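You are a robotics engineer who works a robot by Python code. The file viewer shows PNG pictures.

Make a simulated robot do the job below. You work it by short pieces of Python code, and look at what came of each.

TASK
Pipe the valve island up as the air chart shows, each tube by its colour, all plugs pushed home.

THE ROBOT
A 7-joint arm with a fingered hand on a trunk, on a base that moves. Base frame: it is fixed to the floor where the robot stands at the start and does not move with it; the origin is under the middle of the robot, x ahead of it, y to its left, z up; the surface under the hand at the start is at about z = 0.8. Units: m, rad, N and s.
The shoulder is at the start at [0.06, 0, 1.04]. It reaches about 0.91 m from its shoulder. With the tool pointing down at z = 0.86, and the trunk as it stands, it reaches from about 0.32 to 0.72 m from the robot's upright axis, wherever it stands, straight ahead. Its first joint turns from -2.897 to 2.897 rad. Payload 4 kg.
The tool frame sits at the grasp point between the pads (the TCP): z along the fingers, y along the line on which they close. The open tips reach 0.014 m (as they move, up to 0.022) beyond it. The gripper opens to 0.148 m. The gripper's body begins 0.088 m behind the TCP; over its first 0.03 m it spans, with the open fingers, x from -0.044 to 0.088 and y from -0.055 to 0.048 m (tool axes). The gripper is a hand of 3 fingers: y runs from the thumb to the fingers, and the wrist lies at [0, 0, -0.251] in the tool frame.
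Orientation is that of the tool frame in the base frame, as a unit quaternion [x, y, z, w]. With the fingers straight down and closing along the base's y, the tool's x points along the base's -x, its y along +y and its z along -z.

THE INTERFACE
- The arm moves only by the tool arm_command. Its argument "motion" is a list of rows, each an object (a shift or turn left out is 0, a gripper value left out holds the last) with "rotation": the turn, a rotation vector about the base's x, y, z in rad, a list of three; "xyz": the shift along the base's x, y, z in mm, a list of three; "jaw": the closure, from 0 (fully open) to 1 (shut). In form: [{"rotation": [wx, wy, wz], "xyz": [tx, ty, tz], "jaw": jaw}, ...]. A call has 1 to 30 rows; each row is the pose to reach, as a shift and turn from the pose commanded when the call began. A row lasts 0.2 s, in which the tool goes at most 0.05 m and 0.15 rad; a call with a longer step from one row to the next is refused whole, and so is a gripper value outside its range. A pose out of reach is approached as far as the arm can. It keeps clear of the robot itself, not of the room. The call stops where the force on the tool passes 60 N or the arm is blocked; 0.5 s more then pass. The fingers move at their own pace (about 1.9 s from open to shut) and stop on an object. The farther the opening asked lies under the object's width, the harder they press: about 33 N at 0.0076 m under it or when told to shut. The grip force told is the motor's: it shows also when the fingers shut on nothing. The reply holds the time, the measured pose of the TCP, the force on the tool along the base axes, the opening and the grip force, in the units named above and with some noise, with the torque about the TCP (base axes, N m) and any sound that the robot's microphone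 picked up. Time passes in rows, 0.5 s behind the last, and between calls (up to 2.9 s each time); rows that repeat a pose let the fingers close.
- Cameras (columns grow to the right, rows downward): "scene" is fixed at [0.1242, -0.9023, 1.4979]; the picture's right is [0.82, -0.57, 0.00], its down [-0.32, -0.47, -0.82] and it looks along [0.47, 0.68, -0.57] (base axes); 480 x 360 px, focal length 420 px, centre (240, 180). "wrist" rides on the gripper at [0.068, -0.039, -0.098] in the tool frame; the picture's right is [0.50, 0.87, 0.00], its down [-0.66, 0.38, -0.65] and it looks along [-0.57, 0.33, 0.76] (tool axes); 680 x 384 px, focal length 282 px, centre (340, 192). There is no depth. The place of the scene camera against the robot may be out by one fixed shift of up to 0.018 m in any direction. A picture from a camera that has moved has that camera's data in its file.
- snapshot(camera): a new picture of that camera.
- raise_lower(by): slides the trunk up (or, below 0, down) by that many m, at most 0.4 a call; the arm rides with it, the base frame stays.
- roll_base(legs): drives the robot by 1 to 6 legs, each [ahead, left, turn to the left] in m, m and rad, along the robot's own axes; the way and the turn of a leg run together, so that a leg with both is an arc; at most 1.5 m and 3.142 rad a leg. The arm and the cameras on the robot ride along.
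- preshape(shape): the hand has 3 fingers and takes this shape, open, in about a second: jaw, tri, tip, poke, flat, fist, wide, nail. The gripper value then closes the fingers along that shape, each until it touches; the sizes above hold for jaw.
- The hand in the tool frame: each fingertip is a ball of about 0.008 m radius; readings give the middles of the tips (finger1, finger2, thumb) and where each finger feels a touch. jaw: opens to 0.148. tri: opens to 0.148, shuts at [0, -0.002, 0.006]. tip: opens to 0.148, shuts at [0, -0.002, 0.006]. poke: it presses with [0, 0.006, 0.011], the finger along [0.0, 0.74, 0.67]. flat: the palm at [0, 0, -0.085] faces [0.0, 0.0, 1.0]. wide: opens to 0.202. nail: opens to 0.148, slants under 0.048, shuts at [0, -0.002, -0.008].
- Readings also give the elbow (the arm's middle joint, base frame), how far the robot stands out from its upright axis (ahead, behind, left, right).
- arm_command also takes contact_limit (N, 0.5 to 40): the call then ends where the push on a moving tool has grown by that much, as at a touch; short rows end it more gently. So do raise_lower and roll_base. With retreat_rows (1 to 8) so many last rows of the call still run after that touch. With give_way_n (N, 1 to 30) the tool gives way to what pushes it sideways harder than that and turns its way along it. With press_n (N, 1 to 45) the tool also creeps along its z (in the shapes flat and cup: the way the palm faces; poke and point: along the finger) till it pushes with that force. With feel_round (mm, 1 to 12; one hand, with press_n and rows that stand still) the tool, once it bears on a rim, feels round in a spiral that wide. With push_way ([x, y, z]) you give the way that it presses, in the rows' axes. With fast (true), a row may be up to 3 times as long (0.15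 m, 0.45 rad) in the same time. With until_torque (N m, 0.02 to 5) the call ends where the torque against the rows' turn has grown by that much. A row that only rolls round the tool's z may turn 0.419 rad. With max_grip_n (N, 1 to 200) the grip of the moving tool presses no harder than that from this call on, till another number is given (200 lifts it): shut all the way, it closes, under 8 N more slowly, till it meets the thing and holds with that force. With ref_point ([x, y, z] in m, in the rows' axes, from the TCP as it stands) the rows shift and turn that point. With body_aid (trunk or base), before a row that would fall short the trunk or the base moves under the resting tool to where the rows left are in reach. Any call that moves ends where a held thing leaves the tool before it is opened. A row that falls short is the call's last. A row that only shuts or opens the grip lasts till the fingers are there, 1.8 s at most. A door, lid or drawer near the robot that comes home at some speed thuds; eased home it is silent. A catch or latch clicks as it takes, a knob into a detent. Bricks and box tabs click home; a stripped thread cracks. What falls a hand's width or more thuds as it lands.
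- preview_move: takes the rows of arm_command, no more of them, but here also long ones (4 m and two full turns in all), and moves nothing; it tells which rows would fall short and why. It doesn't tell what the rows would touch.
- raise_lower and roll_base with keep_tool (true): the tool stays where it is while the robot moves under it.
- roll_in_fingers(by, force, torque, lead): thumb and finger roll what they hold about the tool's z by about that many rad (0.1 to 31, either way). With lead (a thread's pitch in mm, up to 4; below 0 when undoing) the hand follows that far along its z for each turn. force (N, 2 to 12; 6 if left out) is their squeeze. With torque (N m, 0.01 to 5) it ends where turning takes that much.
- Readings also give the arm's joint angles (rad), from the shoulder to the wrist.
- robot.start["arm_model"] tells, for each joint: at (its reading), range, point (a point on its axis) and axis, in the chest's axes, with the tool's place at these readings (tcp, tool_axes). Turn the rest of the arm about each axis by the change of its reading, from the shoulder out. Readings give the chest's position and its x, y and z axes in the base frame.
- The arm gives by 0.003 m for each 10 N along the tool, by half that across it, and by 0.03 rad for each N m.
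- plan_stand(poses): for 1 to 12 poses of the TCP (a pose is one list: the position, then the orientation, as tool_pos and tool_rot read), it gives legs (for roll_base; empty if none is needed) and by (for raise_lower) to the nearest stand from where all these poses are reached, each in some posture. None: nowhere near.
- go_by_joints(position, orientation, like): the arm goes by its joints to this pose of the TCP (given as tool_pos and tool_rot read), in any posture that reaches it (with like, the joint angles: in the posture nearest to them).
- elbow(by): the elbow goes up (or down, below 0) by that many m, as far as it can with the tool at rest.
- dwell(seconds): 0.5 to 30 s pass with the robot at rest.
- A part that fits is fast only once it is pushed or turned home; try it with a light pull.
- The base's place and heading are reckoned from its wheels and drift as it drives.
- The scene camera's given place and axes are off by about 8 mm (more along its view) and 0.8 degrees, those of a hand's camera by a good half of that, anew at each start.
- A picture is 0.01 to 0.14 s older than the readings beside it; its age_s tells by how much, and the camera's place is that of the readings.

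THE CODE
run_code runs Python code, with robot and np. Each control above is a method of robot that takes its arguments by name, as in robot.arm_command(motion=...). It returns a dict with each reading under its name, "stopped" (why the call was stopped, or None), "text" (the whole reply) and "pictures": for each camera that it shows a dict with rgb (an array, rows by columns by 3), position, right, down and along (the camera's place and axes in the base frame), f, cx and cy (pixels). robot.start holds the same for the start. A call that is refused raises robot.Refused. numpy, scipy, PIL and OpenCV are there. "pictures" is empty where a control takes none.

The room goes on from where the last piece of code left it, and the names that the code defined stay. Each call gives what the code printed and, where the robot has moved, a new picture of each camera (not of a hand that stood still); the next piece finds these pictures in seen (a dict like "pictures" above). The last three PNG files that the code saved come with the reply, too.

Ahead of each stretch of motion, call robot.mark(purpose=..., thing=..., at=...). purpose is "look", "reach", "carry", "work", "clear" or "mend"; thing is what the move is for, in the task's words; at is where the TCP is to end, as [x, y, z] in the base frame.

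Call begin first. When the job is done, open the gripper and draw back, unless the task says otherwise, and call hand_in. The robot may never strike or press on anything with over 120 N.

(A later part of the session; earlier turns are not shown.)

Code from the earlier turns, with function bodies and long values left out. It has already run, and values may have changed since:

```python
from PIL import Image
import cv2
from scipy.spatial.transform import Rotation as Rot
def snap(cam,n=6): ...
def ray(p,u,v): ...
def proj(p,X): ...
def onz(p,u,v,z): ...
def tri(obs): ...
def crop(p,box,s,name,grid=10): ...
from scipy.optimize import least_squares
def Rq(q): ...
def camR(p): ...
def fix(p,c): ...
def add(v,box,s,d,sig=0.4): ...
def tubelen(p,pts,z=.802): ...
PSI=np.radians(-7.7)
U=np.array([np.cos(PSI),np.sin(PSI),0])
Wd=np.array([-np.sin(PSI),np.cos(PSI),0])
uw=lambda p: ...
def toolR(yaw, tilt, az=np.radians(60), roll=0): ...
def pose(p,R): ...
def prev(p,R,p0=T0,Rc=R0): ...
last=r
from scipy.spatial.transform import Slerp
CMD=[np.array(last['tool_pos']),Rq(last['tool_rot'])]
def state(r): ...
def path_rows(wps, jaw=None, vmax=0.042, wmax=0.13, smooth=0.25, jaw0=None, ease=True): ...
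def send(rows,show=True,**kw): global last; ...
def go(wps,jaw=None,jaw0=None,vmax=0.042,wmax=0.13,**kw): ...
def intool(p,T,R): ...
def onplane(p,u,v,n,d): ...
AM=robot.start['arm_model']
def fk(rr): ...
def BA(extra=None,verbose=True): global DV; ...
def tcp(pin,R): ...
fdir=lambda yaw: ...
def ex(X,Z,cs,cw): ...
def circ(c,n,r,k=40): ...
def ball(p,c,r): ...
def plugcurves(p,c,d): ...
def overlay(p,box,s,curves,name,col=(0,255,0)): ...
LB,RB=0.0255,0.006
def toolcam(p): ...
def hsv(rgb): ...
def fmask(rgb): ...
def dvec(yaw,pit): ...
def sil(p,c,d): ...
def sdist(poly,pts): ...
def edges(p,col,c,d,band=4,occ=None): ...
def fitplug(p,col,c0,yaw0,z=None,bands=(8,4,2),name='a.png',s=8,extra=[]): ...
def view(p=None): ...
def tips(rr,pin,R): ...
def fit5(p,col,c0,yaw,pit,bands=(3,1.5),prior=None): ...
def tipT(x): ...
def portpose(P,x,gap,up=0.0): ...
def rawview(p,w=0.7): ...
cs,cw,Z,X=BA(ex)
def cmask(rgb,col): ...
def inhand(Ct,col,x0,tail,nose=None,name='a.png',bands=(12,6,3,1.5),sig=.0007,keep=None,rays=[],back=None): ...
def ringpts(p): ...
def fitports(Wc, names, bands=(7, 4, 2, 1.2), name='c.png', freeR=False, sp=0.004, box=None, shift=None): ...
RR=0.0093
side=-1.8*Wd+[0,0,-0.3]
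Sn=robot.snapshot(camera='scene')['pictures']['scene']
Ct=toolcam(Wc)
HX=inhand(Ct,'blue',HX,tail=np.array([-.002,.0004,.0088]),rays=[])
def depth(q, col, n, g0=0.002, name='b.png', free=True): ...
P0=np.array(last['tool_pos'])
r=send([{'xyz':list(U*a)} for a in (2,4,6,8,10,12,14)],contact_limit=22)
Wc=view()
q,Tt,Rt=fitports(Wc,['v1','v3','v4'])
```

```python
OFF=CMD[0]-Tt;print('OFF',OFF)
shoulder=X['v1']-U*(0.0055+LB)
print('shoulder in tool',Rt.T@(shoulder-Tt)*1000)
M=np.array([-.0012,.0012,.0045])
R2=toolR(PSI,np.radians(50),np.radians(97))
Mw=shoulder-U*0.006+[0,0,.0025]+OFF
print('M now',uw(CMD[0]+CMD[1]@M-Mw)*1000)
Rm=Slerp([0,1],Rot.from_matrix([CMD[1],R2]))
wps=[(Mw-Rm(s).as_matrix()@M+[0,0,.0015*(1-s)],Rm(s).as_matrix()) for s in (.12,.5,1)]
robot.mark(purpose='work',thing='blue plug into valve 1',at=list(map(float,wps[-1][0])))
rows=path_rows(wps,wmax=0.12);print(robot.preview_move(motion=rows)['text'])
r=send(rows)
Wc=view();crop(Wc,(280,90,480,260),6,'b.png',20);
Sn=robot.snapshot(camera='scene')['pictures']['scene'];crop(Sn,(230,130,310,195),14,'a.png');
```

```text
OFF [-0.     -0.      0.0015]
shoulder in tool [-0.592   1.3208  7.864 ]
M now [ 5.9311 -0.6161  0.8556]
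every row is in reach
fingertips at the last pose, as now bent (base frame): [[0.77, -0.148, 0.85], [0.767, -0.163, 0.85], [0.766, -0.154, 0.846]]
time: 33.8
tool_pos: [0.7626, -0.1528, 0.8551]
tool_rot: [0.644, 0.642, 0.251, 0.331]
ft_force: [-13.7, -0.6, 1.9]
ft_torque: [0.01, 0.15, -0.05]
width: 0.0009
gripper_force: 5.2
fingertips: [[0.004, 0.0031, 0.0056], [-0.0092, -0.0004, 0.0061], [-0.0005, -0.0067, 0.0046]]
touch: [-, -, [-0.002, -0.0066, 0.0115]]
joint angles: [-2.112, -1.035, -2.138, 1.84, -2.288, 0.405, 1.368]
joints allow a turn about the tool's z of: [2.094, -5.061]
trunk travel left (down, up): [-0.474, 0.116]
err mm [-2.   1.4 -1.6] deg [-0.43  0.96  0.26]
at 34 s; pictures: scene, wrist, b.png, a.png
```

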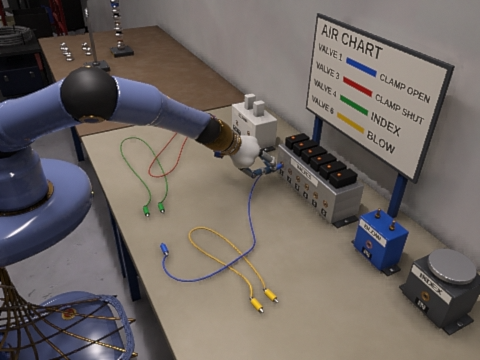

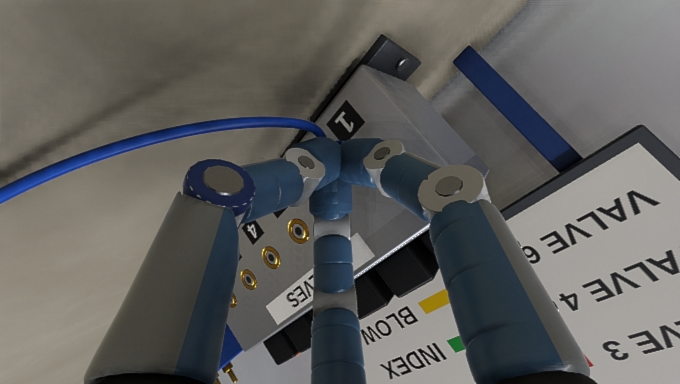

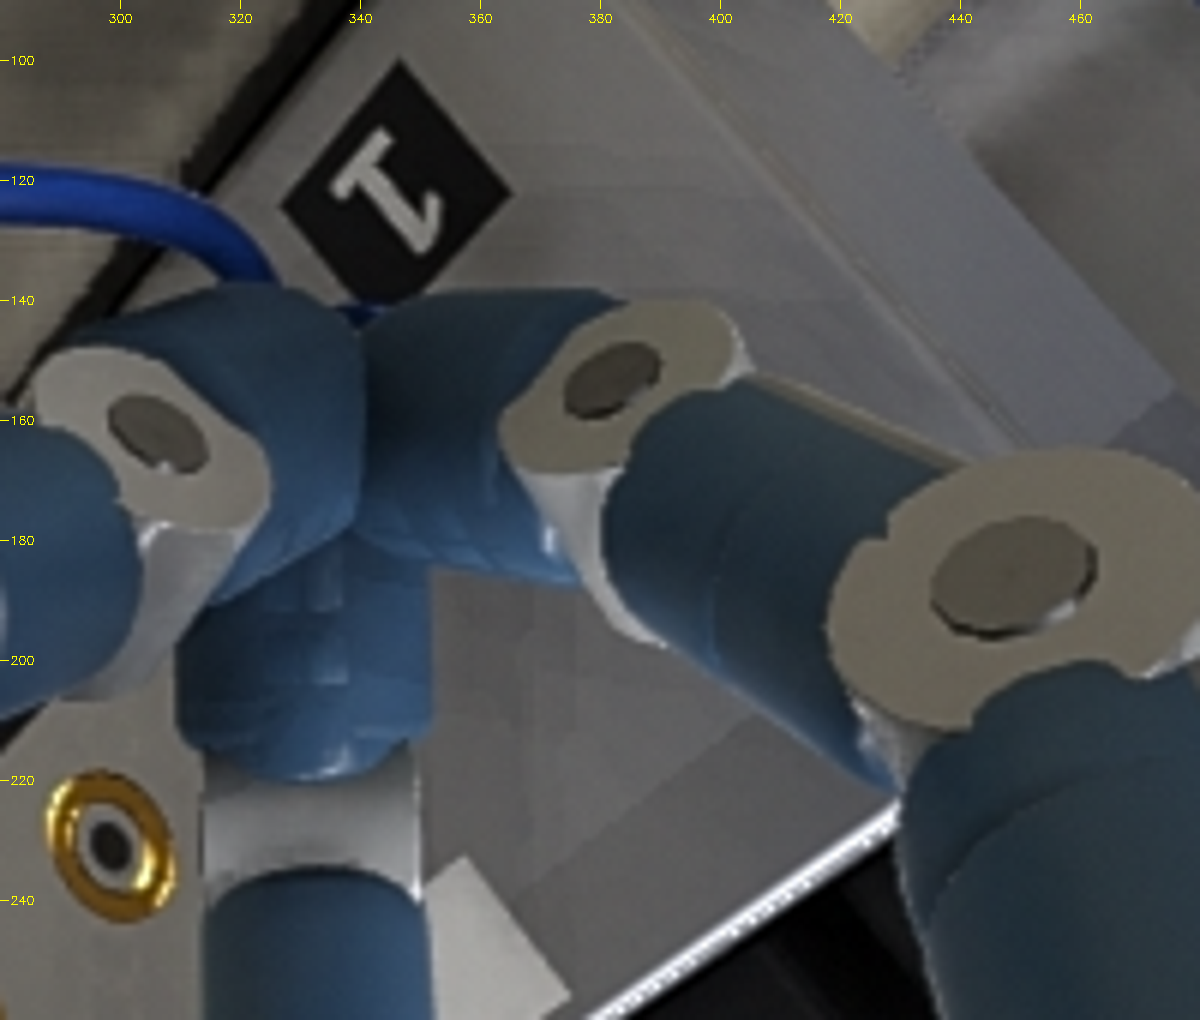

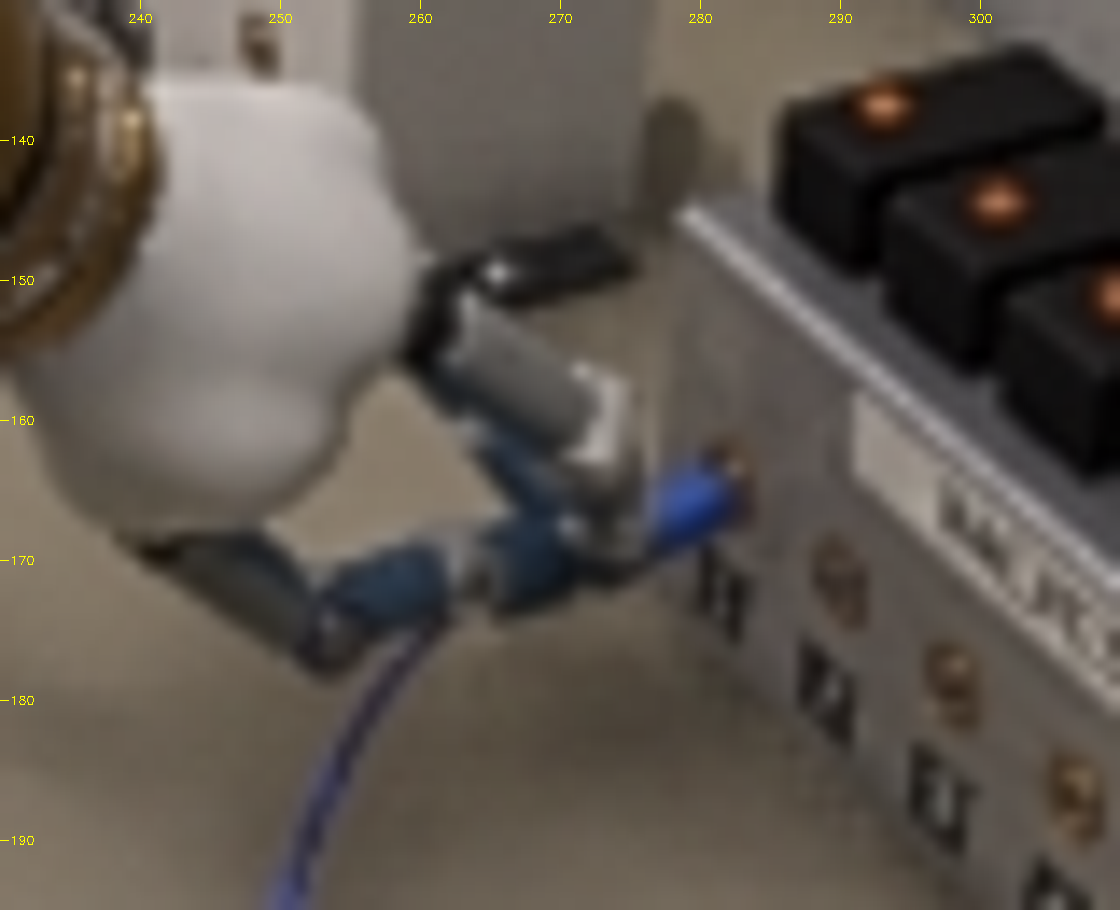

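```python
Sc=fix(Sn,cs)
Wc=view();q,Tt,Rt=fitports(Wc,['v3','v4','v5'])
print('tips vs port (u,w,z)',[np.round(uw(Tt+Rt@np.array(f)-X['v1'])*1000,1) for f in r['fingertips']], uw(Tt+Rt@np.array([-0.002,-0.0066,0.0115])-X['v1'])*1000)
ims=[]
for g in (0,0.005):
    overlay(Sc,(262,153,292,178),24,plugcurves(Sc,X['v1']-U*(g+LB/2),U)[:2]+[circ(X['v1'],U,RR)],'a.png');ims.append(np.array(Image.open('a.png')))
Image.fromarray(np.hstack(ims)).save('a.png')
overlay(q,(300,110,400,190),12,plugcurves(q,X['v1']-U*(.005+LB/2),U)[:2]+[circ(X['v1'],U,RR)],'b.png')
```

```text
cam shift uwz [-1.1  0.  -0.5] turn [ 0.03 -0.02  0.03] R 9.3 sd [1.1 0.5 0.7] n {'v3': 137, 'v4': 121, 'v5': 106} cost 8.7
tips vs port (u,w,z) [array([-36.7,   5.7,   2.5]), array([-37.5,  -7.9,   0.9]), array([-43.5,  -0.1,  -3.7])] [-38.0475  -1.5637  -8.0037]
at 36 s; pictures: c.png, a.png, b.png
```

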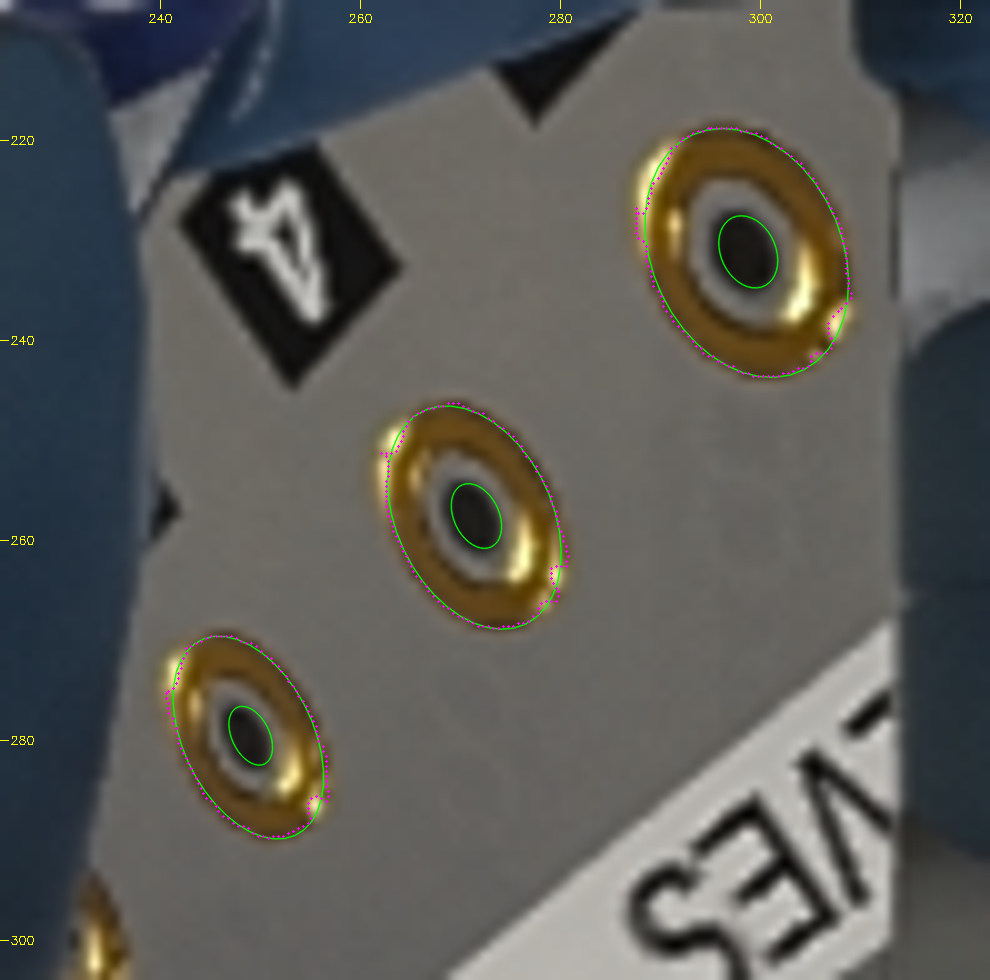

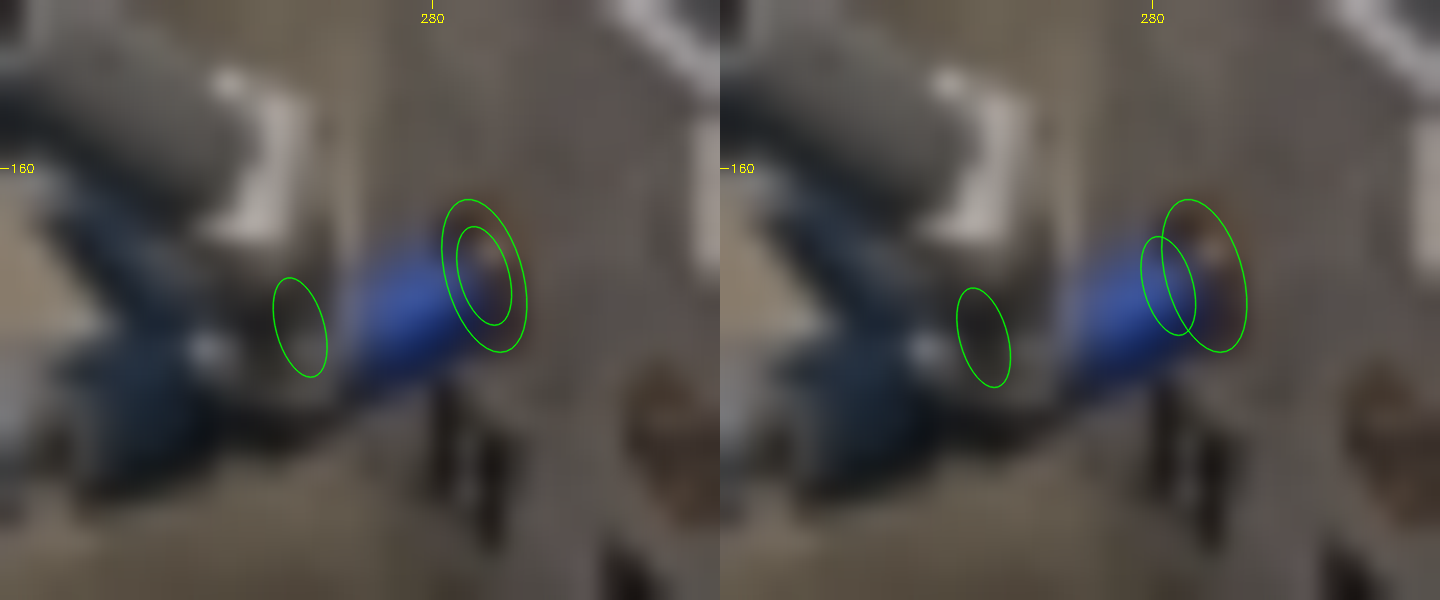

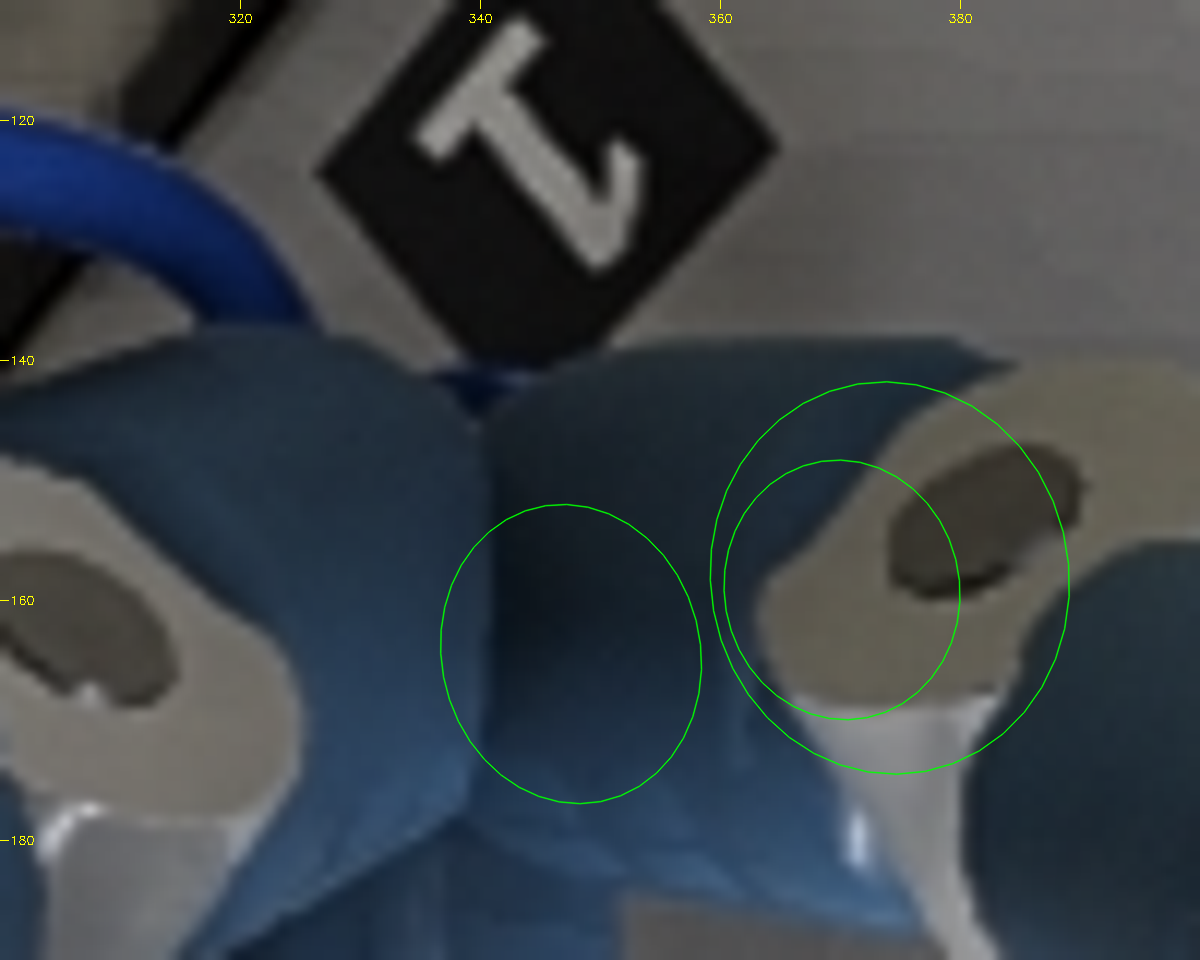

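```python
OFF=CMD[0]-Tt;print(OFF)
OFF=np.array([0,0,.0012])
Rk=toolR(PSI,np.radians(70),np.radians(30))
TIP=np.array([0,0,.006])
pk=X['v1']-U*0.045+[0,0,.035]-Rk@TIP+OFF
w0=CMD[0]-U*0.012+[0,0,.012]
rows=path_rows([(w0,CMD[1]),(pk,Rk)],vmax=0.02,wmax=0.13)
rows=[{'xyz':list(-U*3+[0,0,1])},{'xyz':list(-U*6+[0,0,4])}]+[x for x in rows if x['xyz'][2]>5]
for i,x in enumerate(rows):
    if i>=2: x['jaw']=0.78
print(len(rows),robot.preview_move(motion=rows)['text'])
robot.mark(purpose='reach',thing='blue plug in valve 1',at=list(map(float,pk)))
r=send(rows)
Wc=view();crop(Wc,(200,20,480,260),5,'b.png',20);
Sn=robot.snapshot(camera='scene')['pictures']['scene'];crop(Sn,(230,130,310,195),14,'a.png');
```

```text
[ 0.0012 -0.0005  0.0016]
14 would fall short: row 14 (row 14: joint 2, 5 at its end (1 is at the shoulder); short by 0.002 m and 0.052 rad; another posture of the arm reaches the last pose; with body_aid the robot looks for a place from which the rows are in reach)
fingertips at the last pose, as now bent (base frame): [[0.764, -0.155, 0.89], [0.76, -0.157, 0.878], [0.762, -0.148, 0.882]]
time: 38.9
tool_pos: [0.7587, -0.1537, 0.8883]
tool_rot: [0.807, 0.189, 0.526, 0.19]
ft_force: [-0.9, -0.1, -0.4]
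ft_torque: [0.05, -0.03, 0.01]
width: 0.0323
gripper_force: 0.1
fingertips: [[0.0207, 0.0123, 0.0064], [-0.0213, 0.0118, 0.0058], [0.0, -0.0251, 0.006]]
joint angles: [-1.84, -1.463, -1.813, 2.002, -2.859, 0.648, 2.503]
out of reach, approached as far as the arm can: row 14 (row 14: joint 2, 5 at its end (1 is at the shoulder); short by 0.002 m and 0.052 rad)
joints allow a turn about the tool's z of: [0.524, -5.411]
trunk travel left (down, up): [-0.474, 0.116]
err mm [ 3.4  0.3 -0.8] deg [-2.57  2.32  2.11]
at 39 s; pictures: scene, wrist, b.png, a.png
```

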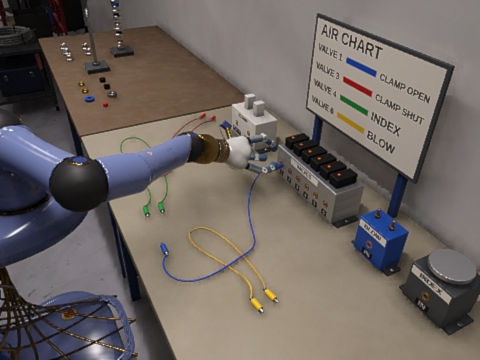

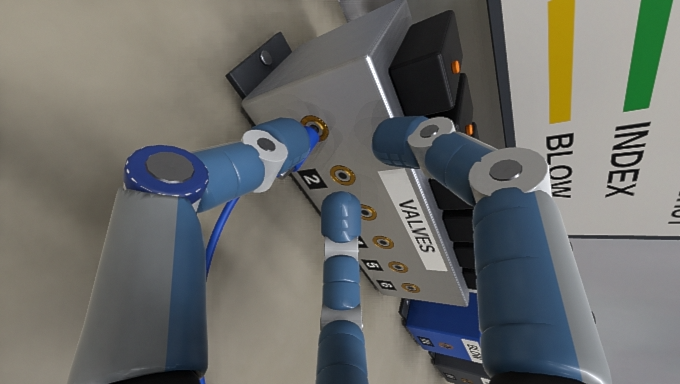

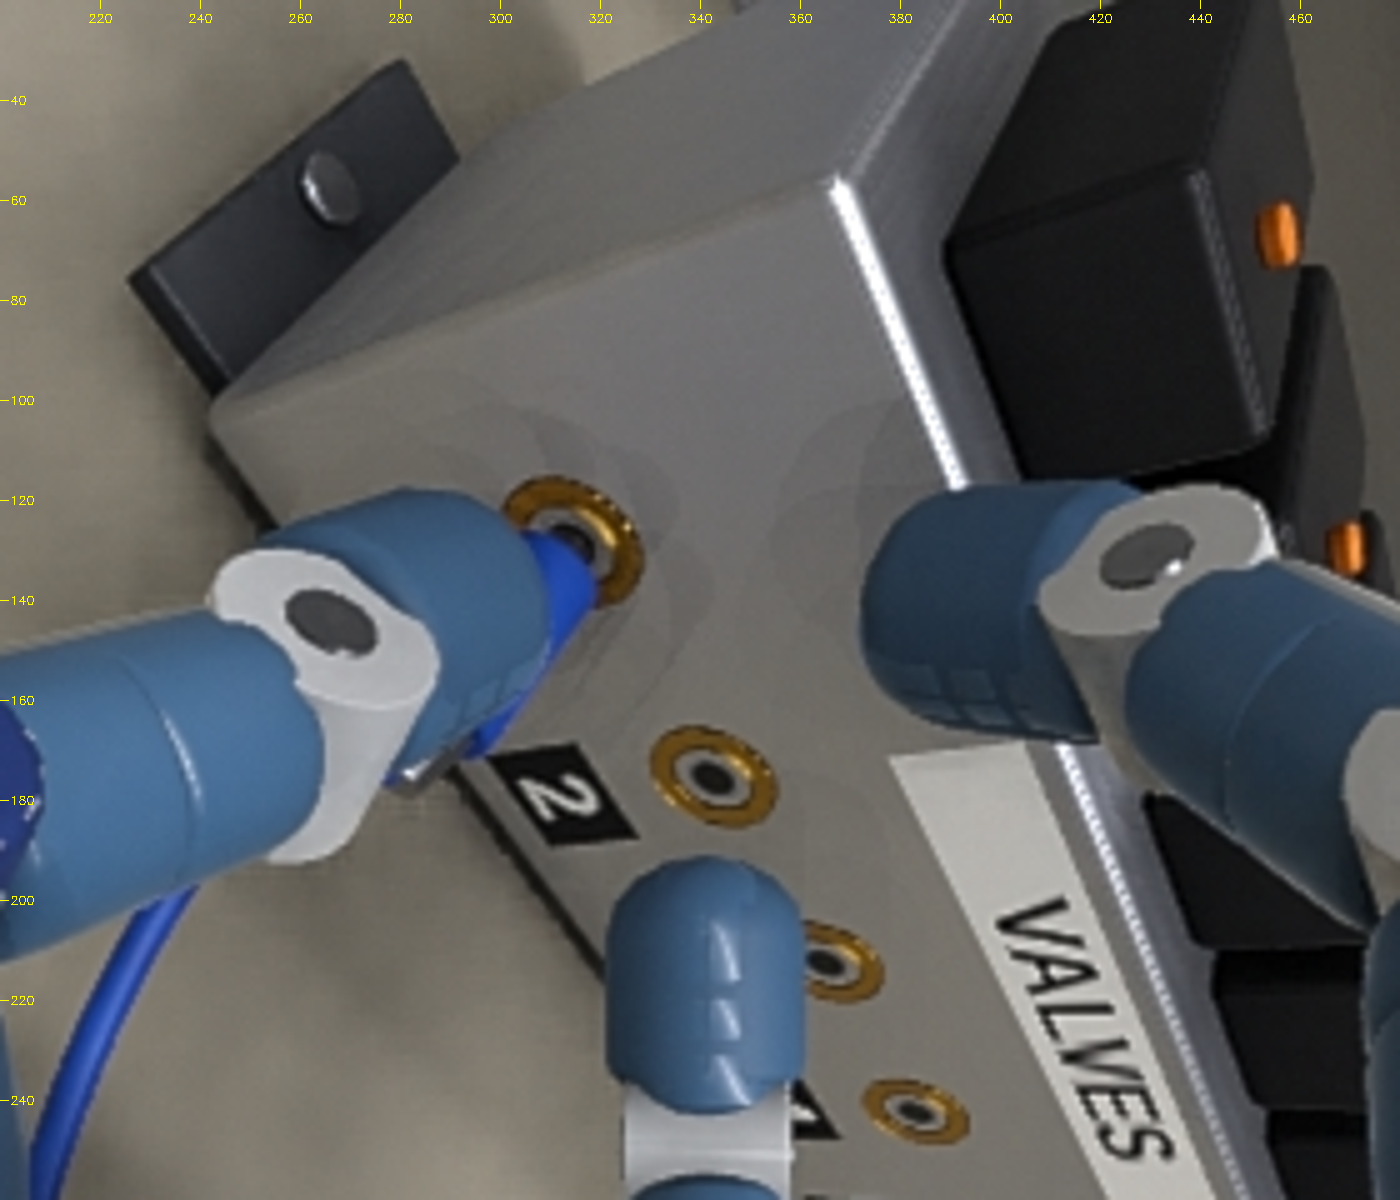

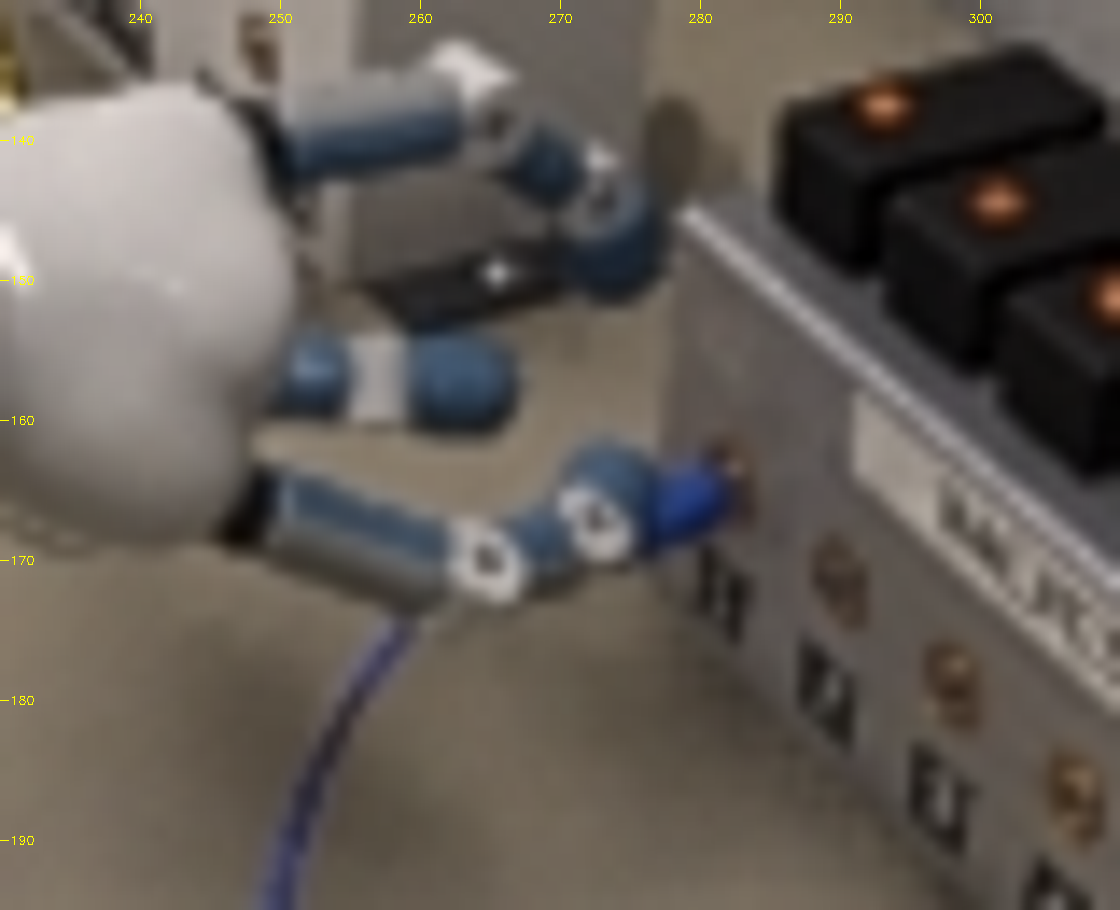

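```python
print(r['text'])
CMD[0],CMD[1]=state(r)
Wc=view();q,Tt,Rt=fitports(Wc,['v1','v2','v3','v4','v5','v6'])
xg=depth(q,'blue','v1',0.004)
LIM=np.array(AM['range']);AX=[np.array(a)/np.linalg.norm(a) for a in AM['axis']];PT=[np.array(p) for p in AM['point']]
def FK(qq,rr=None,full=False):
    rr=rr or last;M=np.eye(3);t=np.zeros(3);pts=[]
    for a,p,d in zip(AX,PT,np.array(qq)-AM['at']):
        pts.append(t+M@p);Ri=Rot.from_rotvec(a*d).as_matrix();t=t+M@(p-Ri@p);M=M@Ri
    C=np.array(rr['chest axes']).T;c=np.array(rr['chest position'])
    if full: return [c+C@p for p in pts]
    return c+C@(t+M@AM['tcp']),C@M@np.array(AM['tool_axes']).T
def IK(p,R,q0,w=1e-3,ez=None,rr=None):
    def f(qq):
        a,B=FK(qq,rr);o=[(a-p)*10,Rot.from_matrix(B@R.T).as_rotvec()*2,(qq-q0)*w]
        if ez is not None: o.append([(FK(qq,rr,True)[3]@Wd-ez)*1])
        return np.concatenate(o)
    s=least_squares(f,np.clip(q0,LIM[:,0]+1e-3,LIM[:,1]-1e-3),bounds=(LIM[:,0],LIM[:,1]));return s.x,np.linalg.norm(s.fun[:6])
qn=np.array(r['joint angles'])
for th in (50,60,70):
  Rk=toolR(PSI,np.radians(th),np.radians(30));pk=X['v1']-U*0.025-Rk@TIP
  for ew in (-.22,-.15,-.08,0,.08,.16,.24,.32):
    qq,e=IK(pk,Rk,qn,ez=ew);print(th,ew,np.round(qq,2),round(e,3),np.round(uw(FK(qq,full=True)[3]),2))
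```

```text
time: 38.9
tool_pos: [0.7587, -0.1537, 0.8883]
tool_rot: [0.807, 0.189, 0.526, 0.19]
ft_force: [-0.9, -0.1, -0.4]
ft_torque: [0.05, -0.03, 0.01]
width: 0.0323
gripper_force: 0.1
shape: jaw
fingertips: [[0.0207, 0.0123, 0.0064], [-0.0213, 0.0118, 0.0058], [0.0, -0.0251, 0.006]]
joint angles: [-1.84, -1.463, -1.813, 2.002, -2.859, 0.648, 2.503]
elbow: [0.2429, -0.261, 1.066]
out of reach, approached as far as the arm can: row 14 (row 14: joint 2, 5 at its end (1 is at the shoulder); short by 0.002 m and 0.052 rad)
joints allow a turn about the tool's z of: [0.524, -5.411]
trunk travel left (down, up): [-0.474, 0.116]
robot x, y, heading: [0.1021, 0.0782, -0.137]
stands out: [0.705, 0.353, 0.318, 0.389]
chest position: [0.1033, 0.0756, 1.0378]
chest axes: [[0.9913, -0.1316, -0.0001], [0.1316, 0.9913, 0.0], [0.0001, 0.0, 1.0]]
cam shift uwz [ 1.7 -0.2  0.4] turn [-0.24 -0.03 -0.05] R 9.3 sd [0.7 0.2 0.6] n {'v1': 96, 'v2': 130, 'v3': 68, 'v4': 98, 'v5': 87, 'v6': 80} cost 12.5
v1 gap mm 5.4 slant [-0.8  1.6] n 85
50 -0.22 [-1.97 -1.47 -1.72  1.8  -2.2   0.76  2.02] 0.001 [ 0.32 -0.21  1.07]
50 -0.15 [-2.13 -1.05 -2.15  1.8  -2.3   0.39  2.55] 0.0 [ 0.34 -0.15  1.19]
50 -0.08 [-2.28 -0.91 -2.39  1.8  -2.58  0.26  3.  ] 0.007 [ 0.36 -0.11  1.22]
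50 0 [-2.3  -0.89 -2.41  1.79 -2.56  0.25  3.  ] 0.027 [ 0.36 -0.1   1.23]
50 0.08 [-2.32 -0.88 -2.44  1.78 -2.54  0.24  3.  ] 0.049 [ 0.36 -0.1   1.23]
50 0.16 [-2.35 -0.86 -2.46  1.78 -2.52  0.22  3.  ] 0.071 [ 0.36 -0.09  1.24]
50 0.24 [-2.38 -0.85 -2.5   1.77 -2.49  0.2   3.  ] 0.095 [ 0.36 -0.08  1.24]
50 0.32 [-2.41 -0.83 -2.53  1.76 -2.46  0.18  3.  ] 0.121 [ 0.37 -0.08  1.24]
60 -0.22 [-1.93 -1.47 -1.82  1.89 -2.6   0.65  2.37] 0.0 [ 0.3  -0.21  1.06]
60 -0.15 [-2.07 -1.14 -2.13  1.89 -2.86  0.5   2.98] 0.006 [ 0.33 -0.17  1.16]
60 -0.08 [-2.09 -1.12 -2.15  1.88 -2.86  0.5   3.  ] 0.02 [ 0.33 -0.17  1.17]
60 0 [-2.09 -1.12 -2.15  1.88 -2.86  0.5   3.  ] 0.028 [ 0.33 -0.17  1.17]
60 0.08 [-2.1  -1.11 -2.16  1.88 -2.85  0.49  3.  ] 0.042 [ 0.34 -0.16  1.17]
60 0.16 [-2.11 -1.1  -2.17  1.88 -2.83  0.49  3.  ] 0.057 [ 0.34 -0.16  1.17]
60 0.24 [-2.12 -1.09 -2.18  1.87 -2.82  0.49  3.  ] 0.072 [ 0.34 -0.16  1.18]
60 0.32 [-2.13 -1.08 -2.18  1.87 -2.81  0.48  3.  ] 0.088 [ 0.34 -0.16  1.18]
70 -0.22 [-1.91 -1.47 -1.87  1.91 -2.86  0.63  2.59] 0.154 [ 0.3  -0.22  1.06]
70 -0.15 [-1.91 -1.47 -1.87  1.91 -2.86  0.63  2.59] 0.154 [ 0.3  -0.22  1.06]
70 -0.08 [-1.92 -1.47 -1.87  1.91 -2.86  0.63  2.59] 0.154 [ 0.3  -0.22  1.06]
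70 0 [-1.92 -1.47 -1.88  1.91 -2.86  0.63  2.59] 0.155 [ 0.3  -0.21  1.06]
70 0.08 [-1.92 -1.47 -1.88  1.91 -2.86  0.64  2.59] 0.155 [ 0.3  -0.21  1.06]
70 0.16 [-1.92 -1.47 -1.88  1.91 -2.86  0.64  2.59] 0.156 [ 0.3  -0.21  1.06]
70 0.24 [-1.92 -1.47 -1.88  1.91 -2.86  0.64  2.59] 0.156 [ 0.3  -0.21  1.06]
70 0.32 [-1.92 -1.47 -1.88  1.91 -2.86  0.64  2.59] 0.157 [ 0.3  -0.21  1.06]
at 39 s; pictures: c.png, b.png
```

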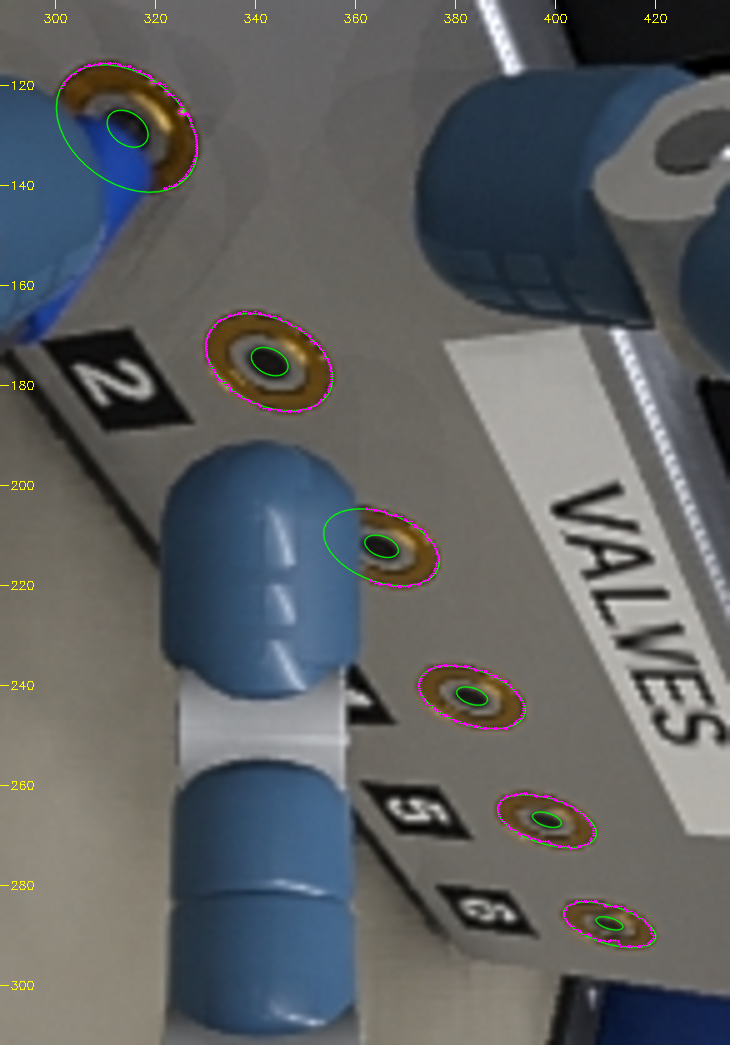

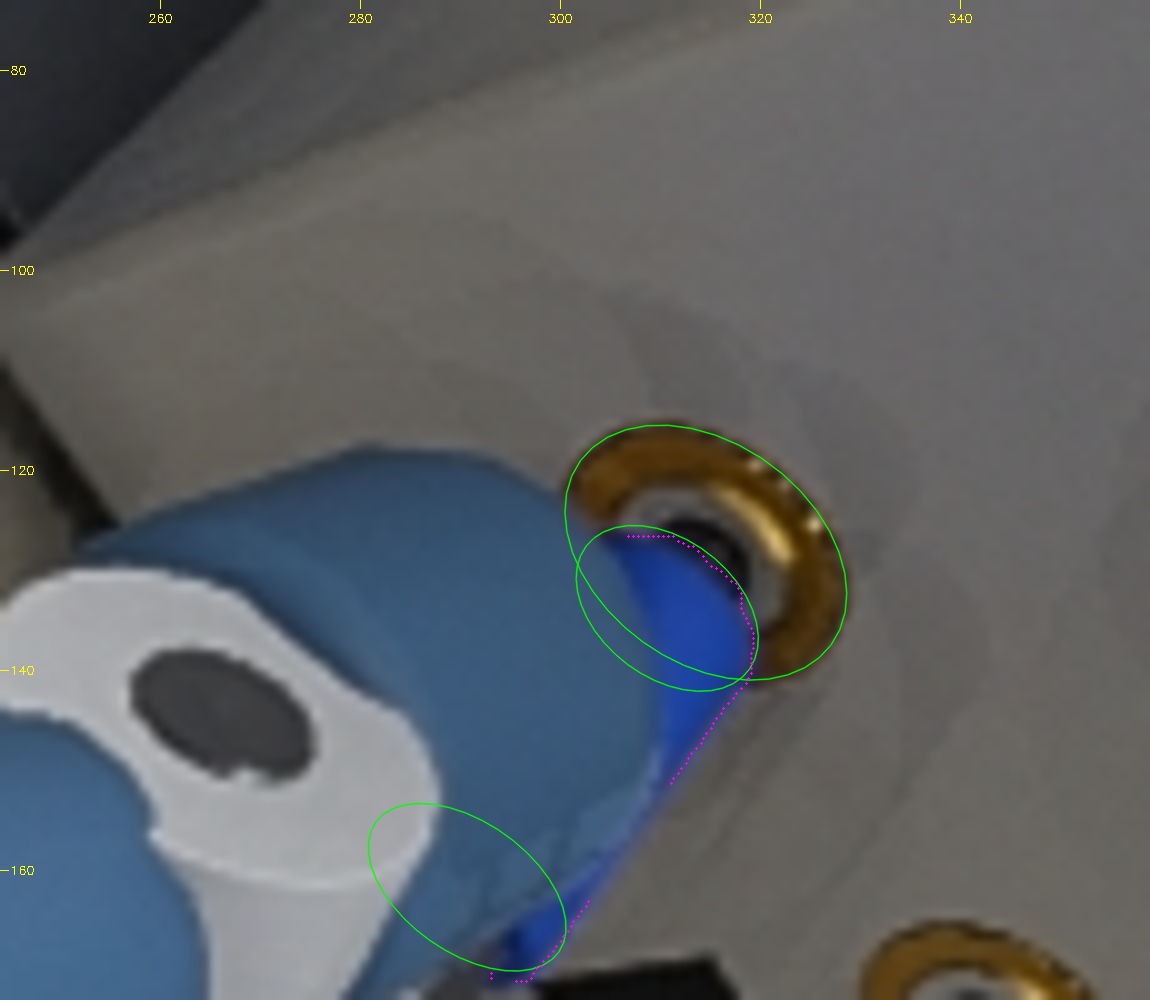

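```python
def safe(rows,**kw):
    t=robot.preview_move(motion=rows)['text']
    if not t.startswith('every row'): raise RuntimeError(t)
    return send(rows,**kw)
OFF=CMD[0]-Tt;print(OFF)
OFF=0.5*OFF+0.5*np.array([0.0005,-0.0003,.0012])
Rk=toolR(PSI,np.radians(62),np.radians(30))
pk=X['v1']-U*(0.0054+0.017)-Rk@TIP+OFF
robot.mark(purpose='reach',thing='blue plug in valve 1',at=list(map(float,pk)))
r=safe(path_rows([(pk-U*.005+[0,0,.012],Rk),(pk,Rk)],vmax=0.012,jaw=0.82),contact_limit=4)
Wc=view();q,Tt,Rt=fitports(Wc,['v1','v2','v3','v4','v5','v6'])
print('tips vs port',[np.round(uw(Tt+Rt@np.array(f)-X['v1'])*1000,1) for f in r['fingertips']])
xg=depth(q,'blue','v1',0.004)
```

```text
[-0.0016  0.0007 -0.0007]
time: 40.8
tool_pos: [0.7775, -0.1553, 0.8546]
tool_rot: [0.84, 0.165, 0.489, 0.168]
ft_force: [0.0, -0.1, 0.6]
ft_torque: [0.0, -0.02, 0.01]
width: 0.0273
gripper_force: 0.0
fingertips: [[0.0193, 0.011, 0.0045], [-0.0186, 0.0098, 0.006], [0.0, -0.0209, 0.0057]]
joint angles: [-1.939, -1.436, -1.869, 1.89, -2.719, 0.632, 2.503]
joints allow a turn about the tool's z of: [0.524, -5.76]
trunk travel left (down, up): [-0.474, 0.116]
err mm [0.  1.5 0.6] deg [-0.1  -0.25 -0.11]
cam shift uwz [ 1.7  0.4 -0.1] turn [-0.29 -0.04 -0.04] R 9.3 sd [0.5 0.1 0.5] n {'v1': 81, 'v2': 153, 'v3': 129, 'v4': 115, 'v5': 101, 'v6': 96} cost 16.4
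tips vs port [array([-11.9,   0.1,  21.4]), array([-26.2, -18. ,  -8.8]), array([-26. ,  17.9,  -8.2])]
v1 gap mm 6.2 slant [-3.4  0.7] n 230
at 41 s; pictures: scene, wrist, c.png, b.png
```

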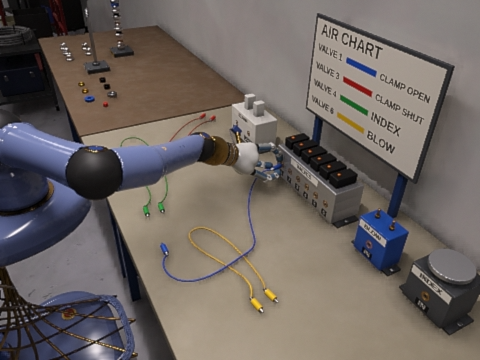

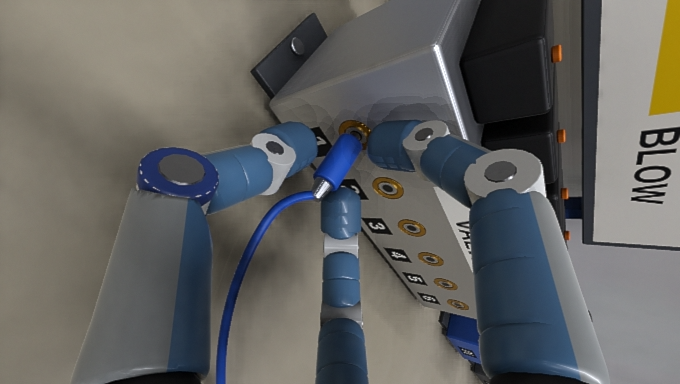

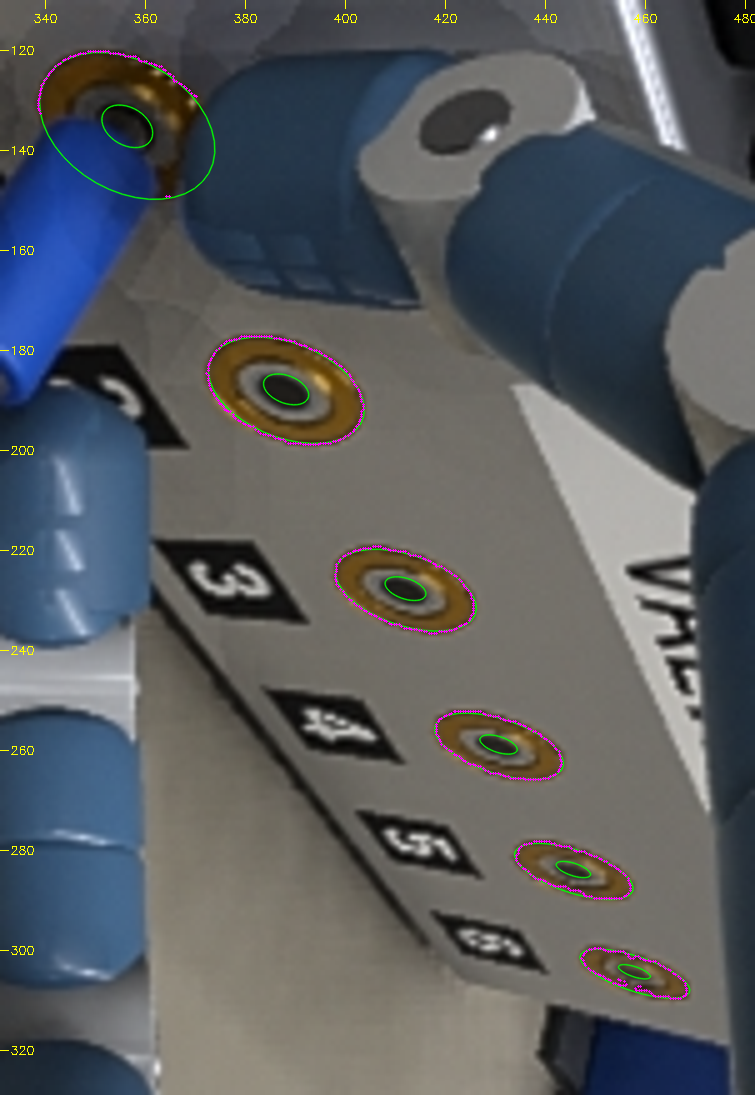

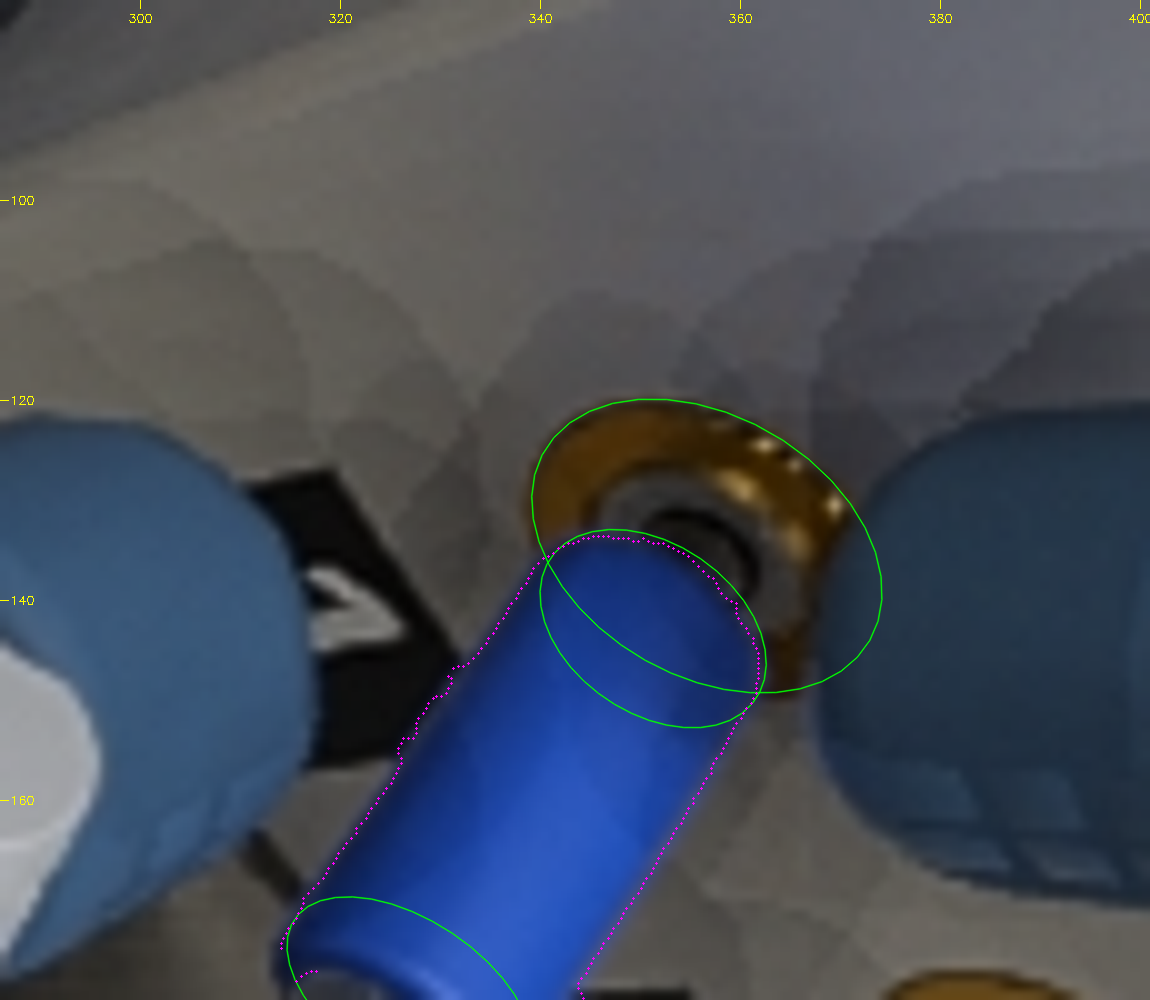

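```python
d=list(-1.5*U+[0,0,-1.0])
robot.mark(purpose='work',thing='blue plug into valve 1',at=list(map(float,CMD[0]+.005*U)))
r=send([{'xyz':d},{'xyz':d,'jaw':1.0}]+[{'xyz':d}]*5)
Wc=view();q,Tt,Rt=fitports(Wc,['v1','v2','v3','v4','v5','v6'])
print('tips vs port',[np.round(uw(Tt+Rt@np.array(f)-X['v1'])*1000,1) for f in r['fingertips']])
crop(q,(280,100,420,220),9,'b.png',20);
```

```text
time: 43.1
tool_pos: [0.7753, -0.1566, 0.8574]
tool_rot: [0.838, 0.166, 0.491, 0.17]
ft_force: [2.5, -0.3, 6.1]
mean force: [0.44, -0.29, 2.27]
ft_torque: [-0.01, -0.23, -0.03]
width: 0.0134
gripper_force: 33.4
fingertips: [[0.0067, 0.005, 0.004], [-0.0099, 0.0082, 0.0053], [0.0002, -0.0112, 0.0042]]
touch: [[0.0043, 0.003, 0.0119], [-0.0086, 0.0037, 0.0043], [-0.0019, -0.0071, 0.0038]]
joint angles: [-1.934, -1.443, -1.864, 1.897, -2.735, 0.635, 2.505]
joints allow a turn about the tool's z of: [0.524, -5.76]
trunk travel left (down, up): [-0.474, 0.116]
err mm [-0.7  0.   4.4] deg [-0.35 -0.58 -0.05]
cam shift uwz [2.  0.4 1.1] turn [-0.23 -0.16 -0.19] R 9.3 sd [0.5 0.2 0.5] n {'v1': 94, 'v2': 64, 'v3': 129, 'v4': 113, 'v5': 93, 'v6': 55} cost 21.1
tips vs port [array([-19.6,  -1.3,  10.3]), array([-24.3, -12.5,  -1.5]), array([-25.6,   9.4,  -2.1])]
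at 43 s; pictures: scene, wrist, c.png, b.png
```

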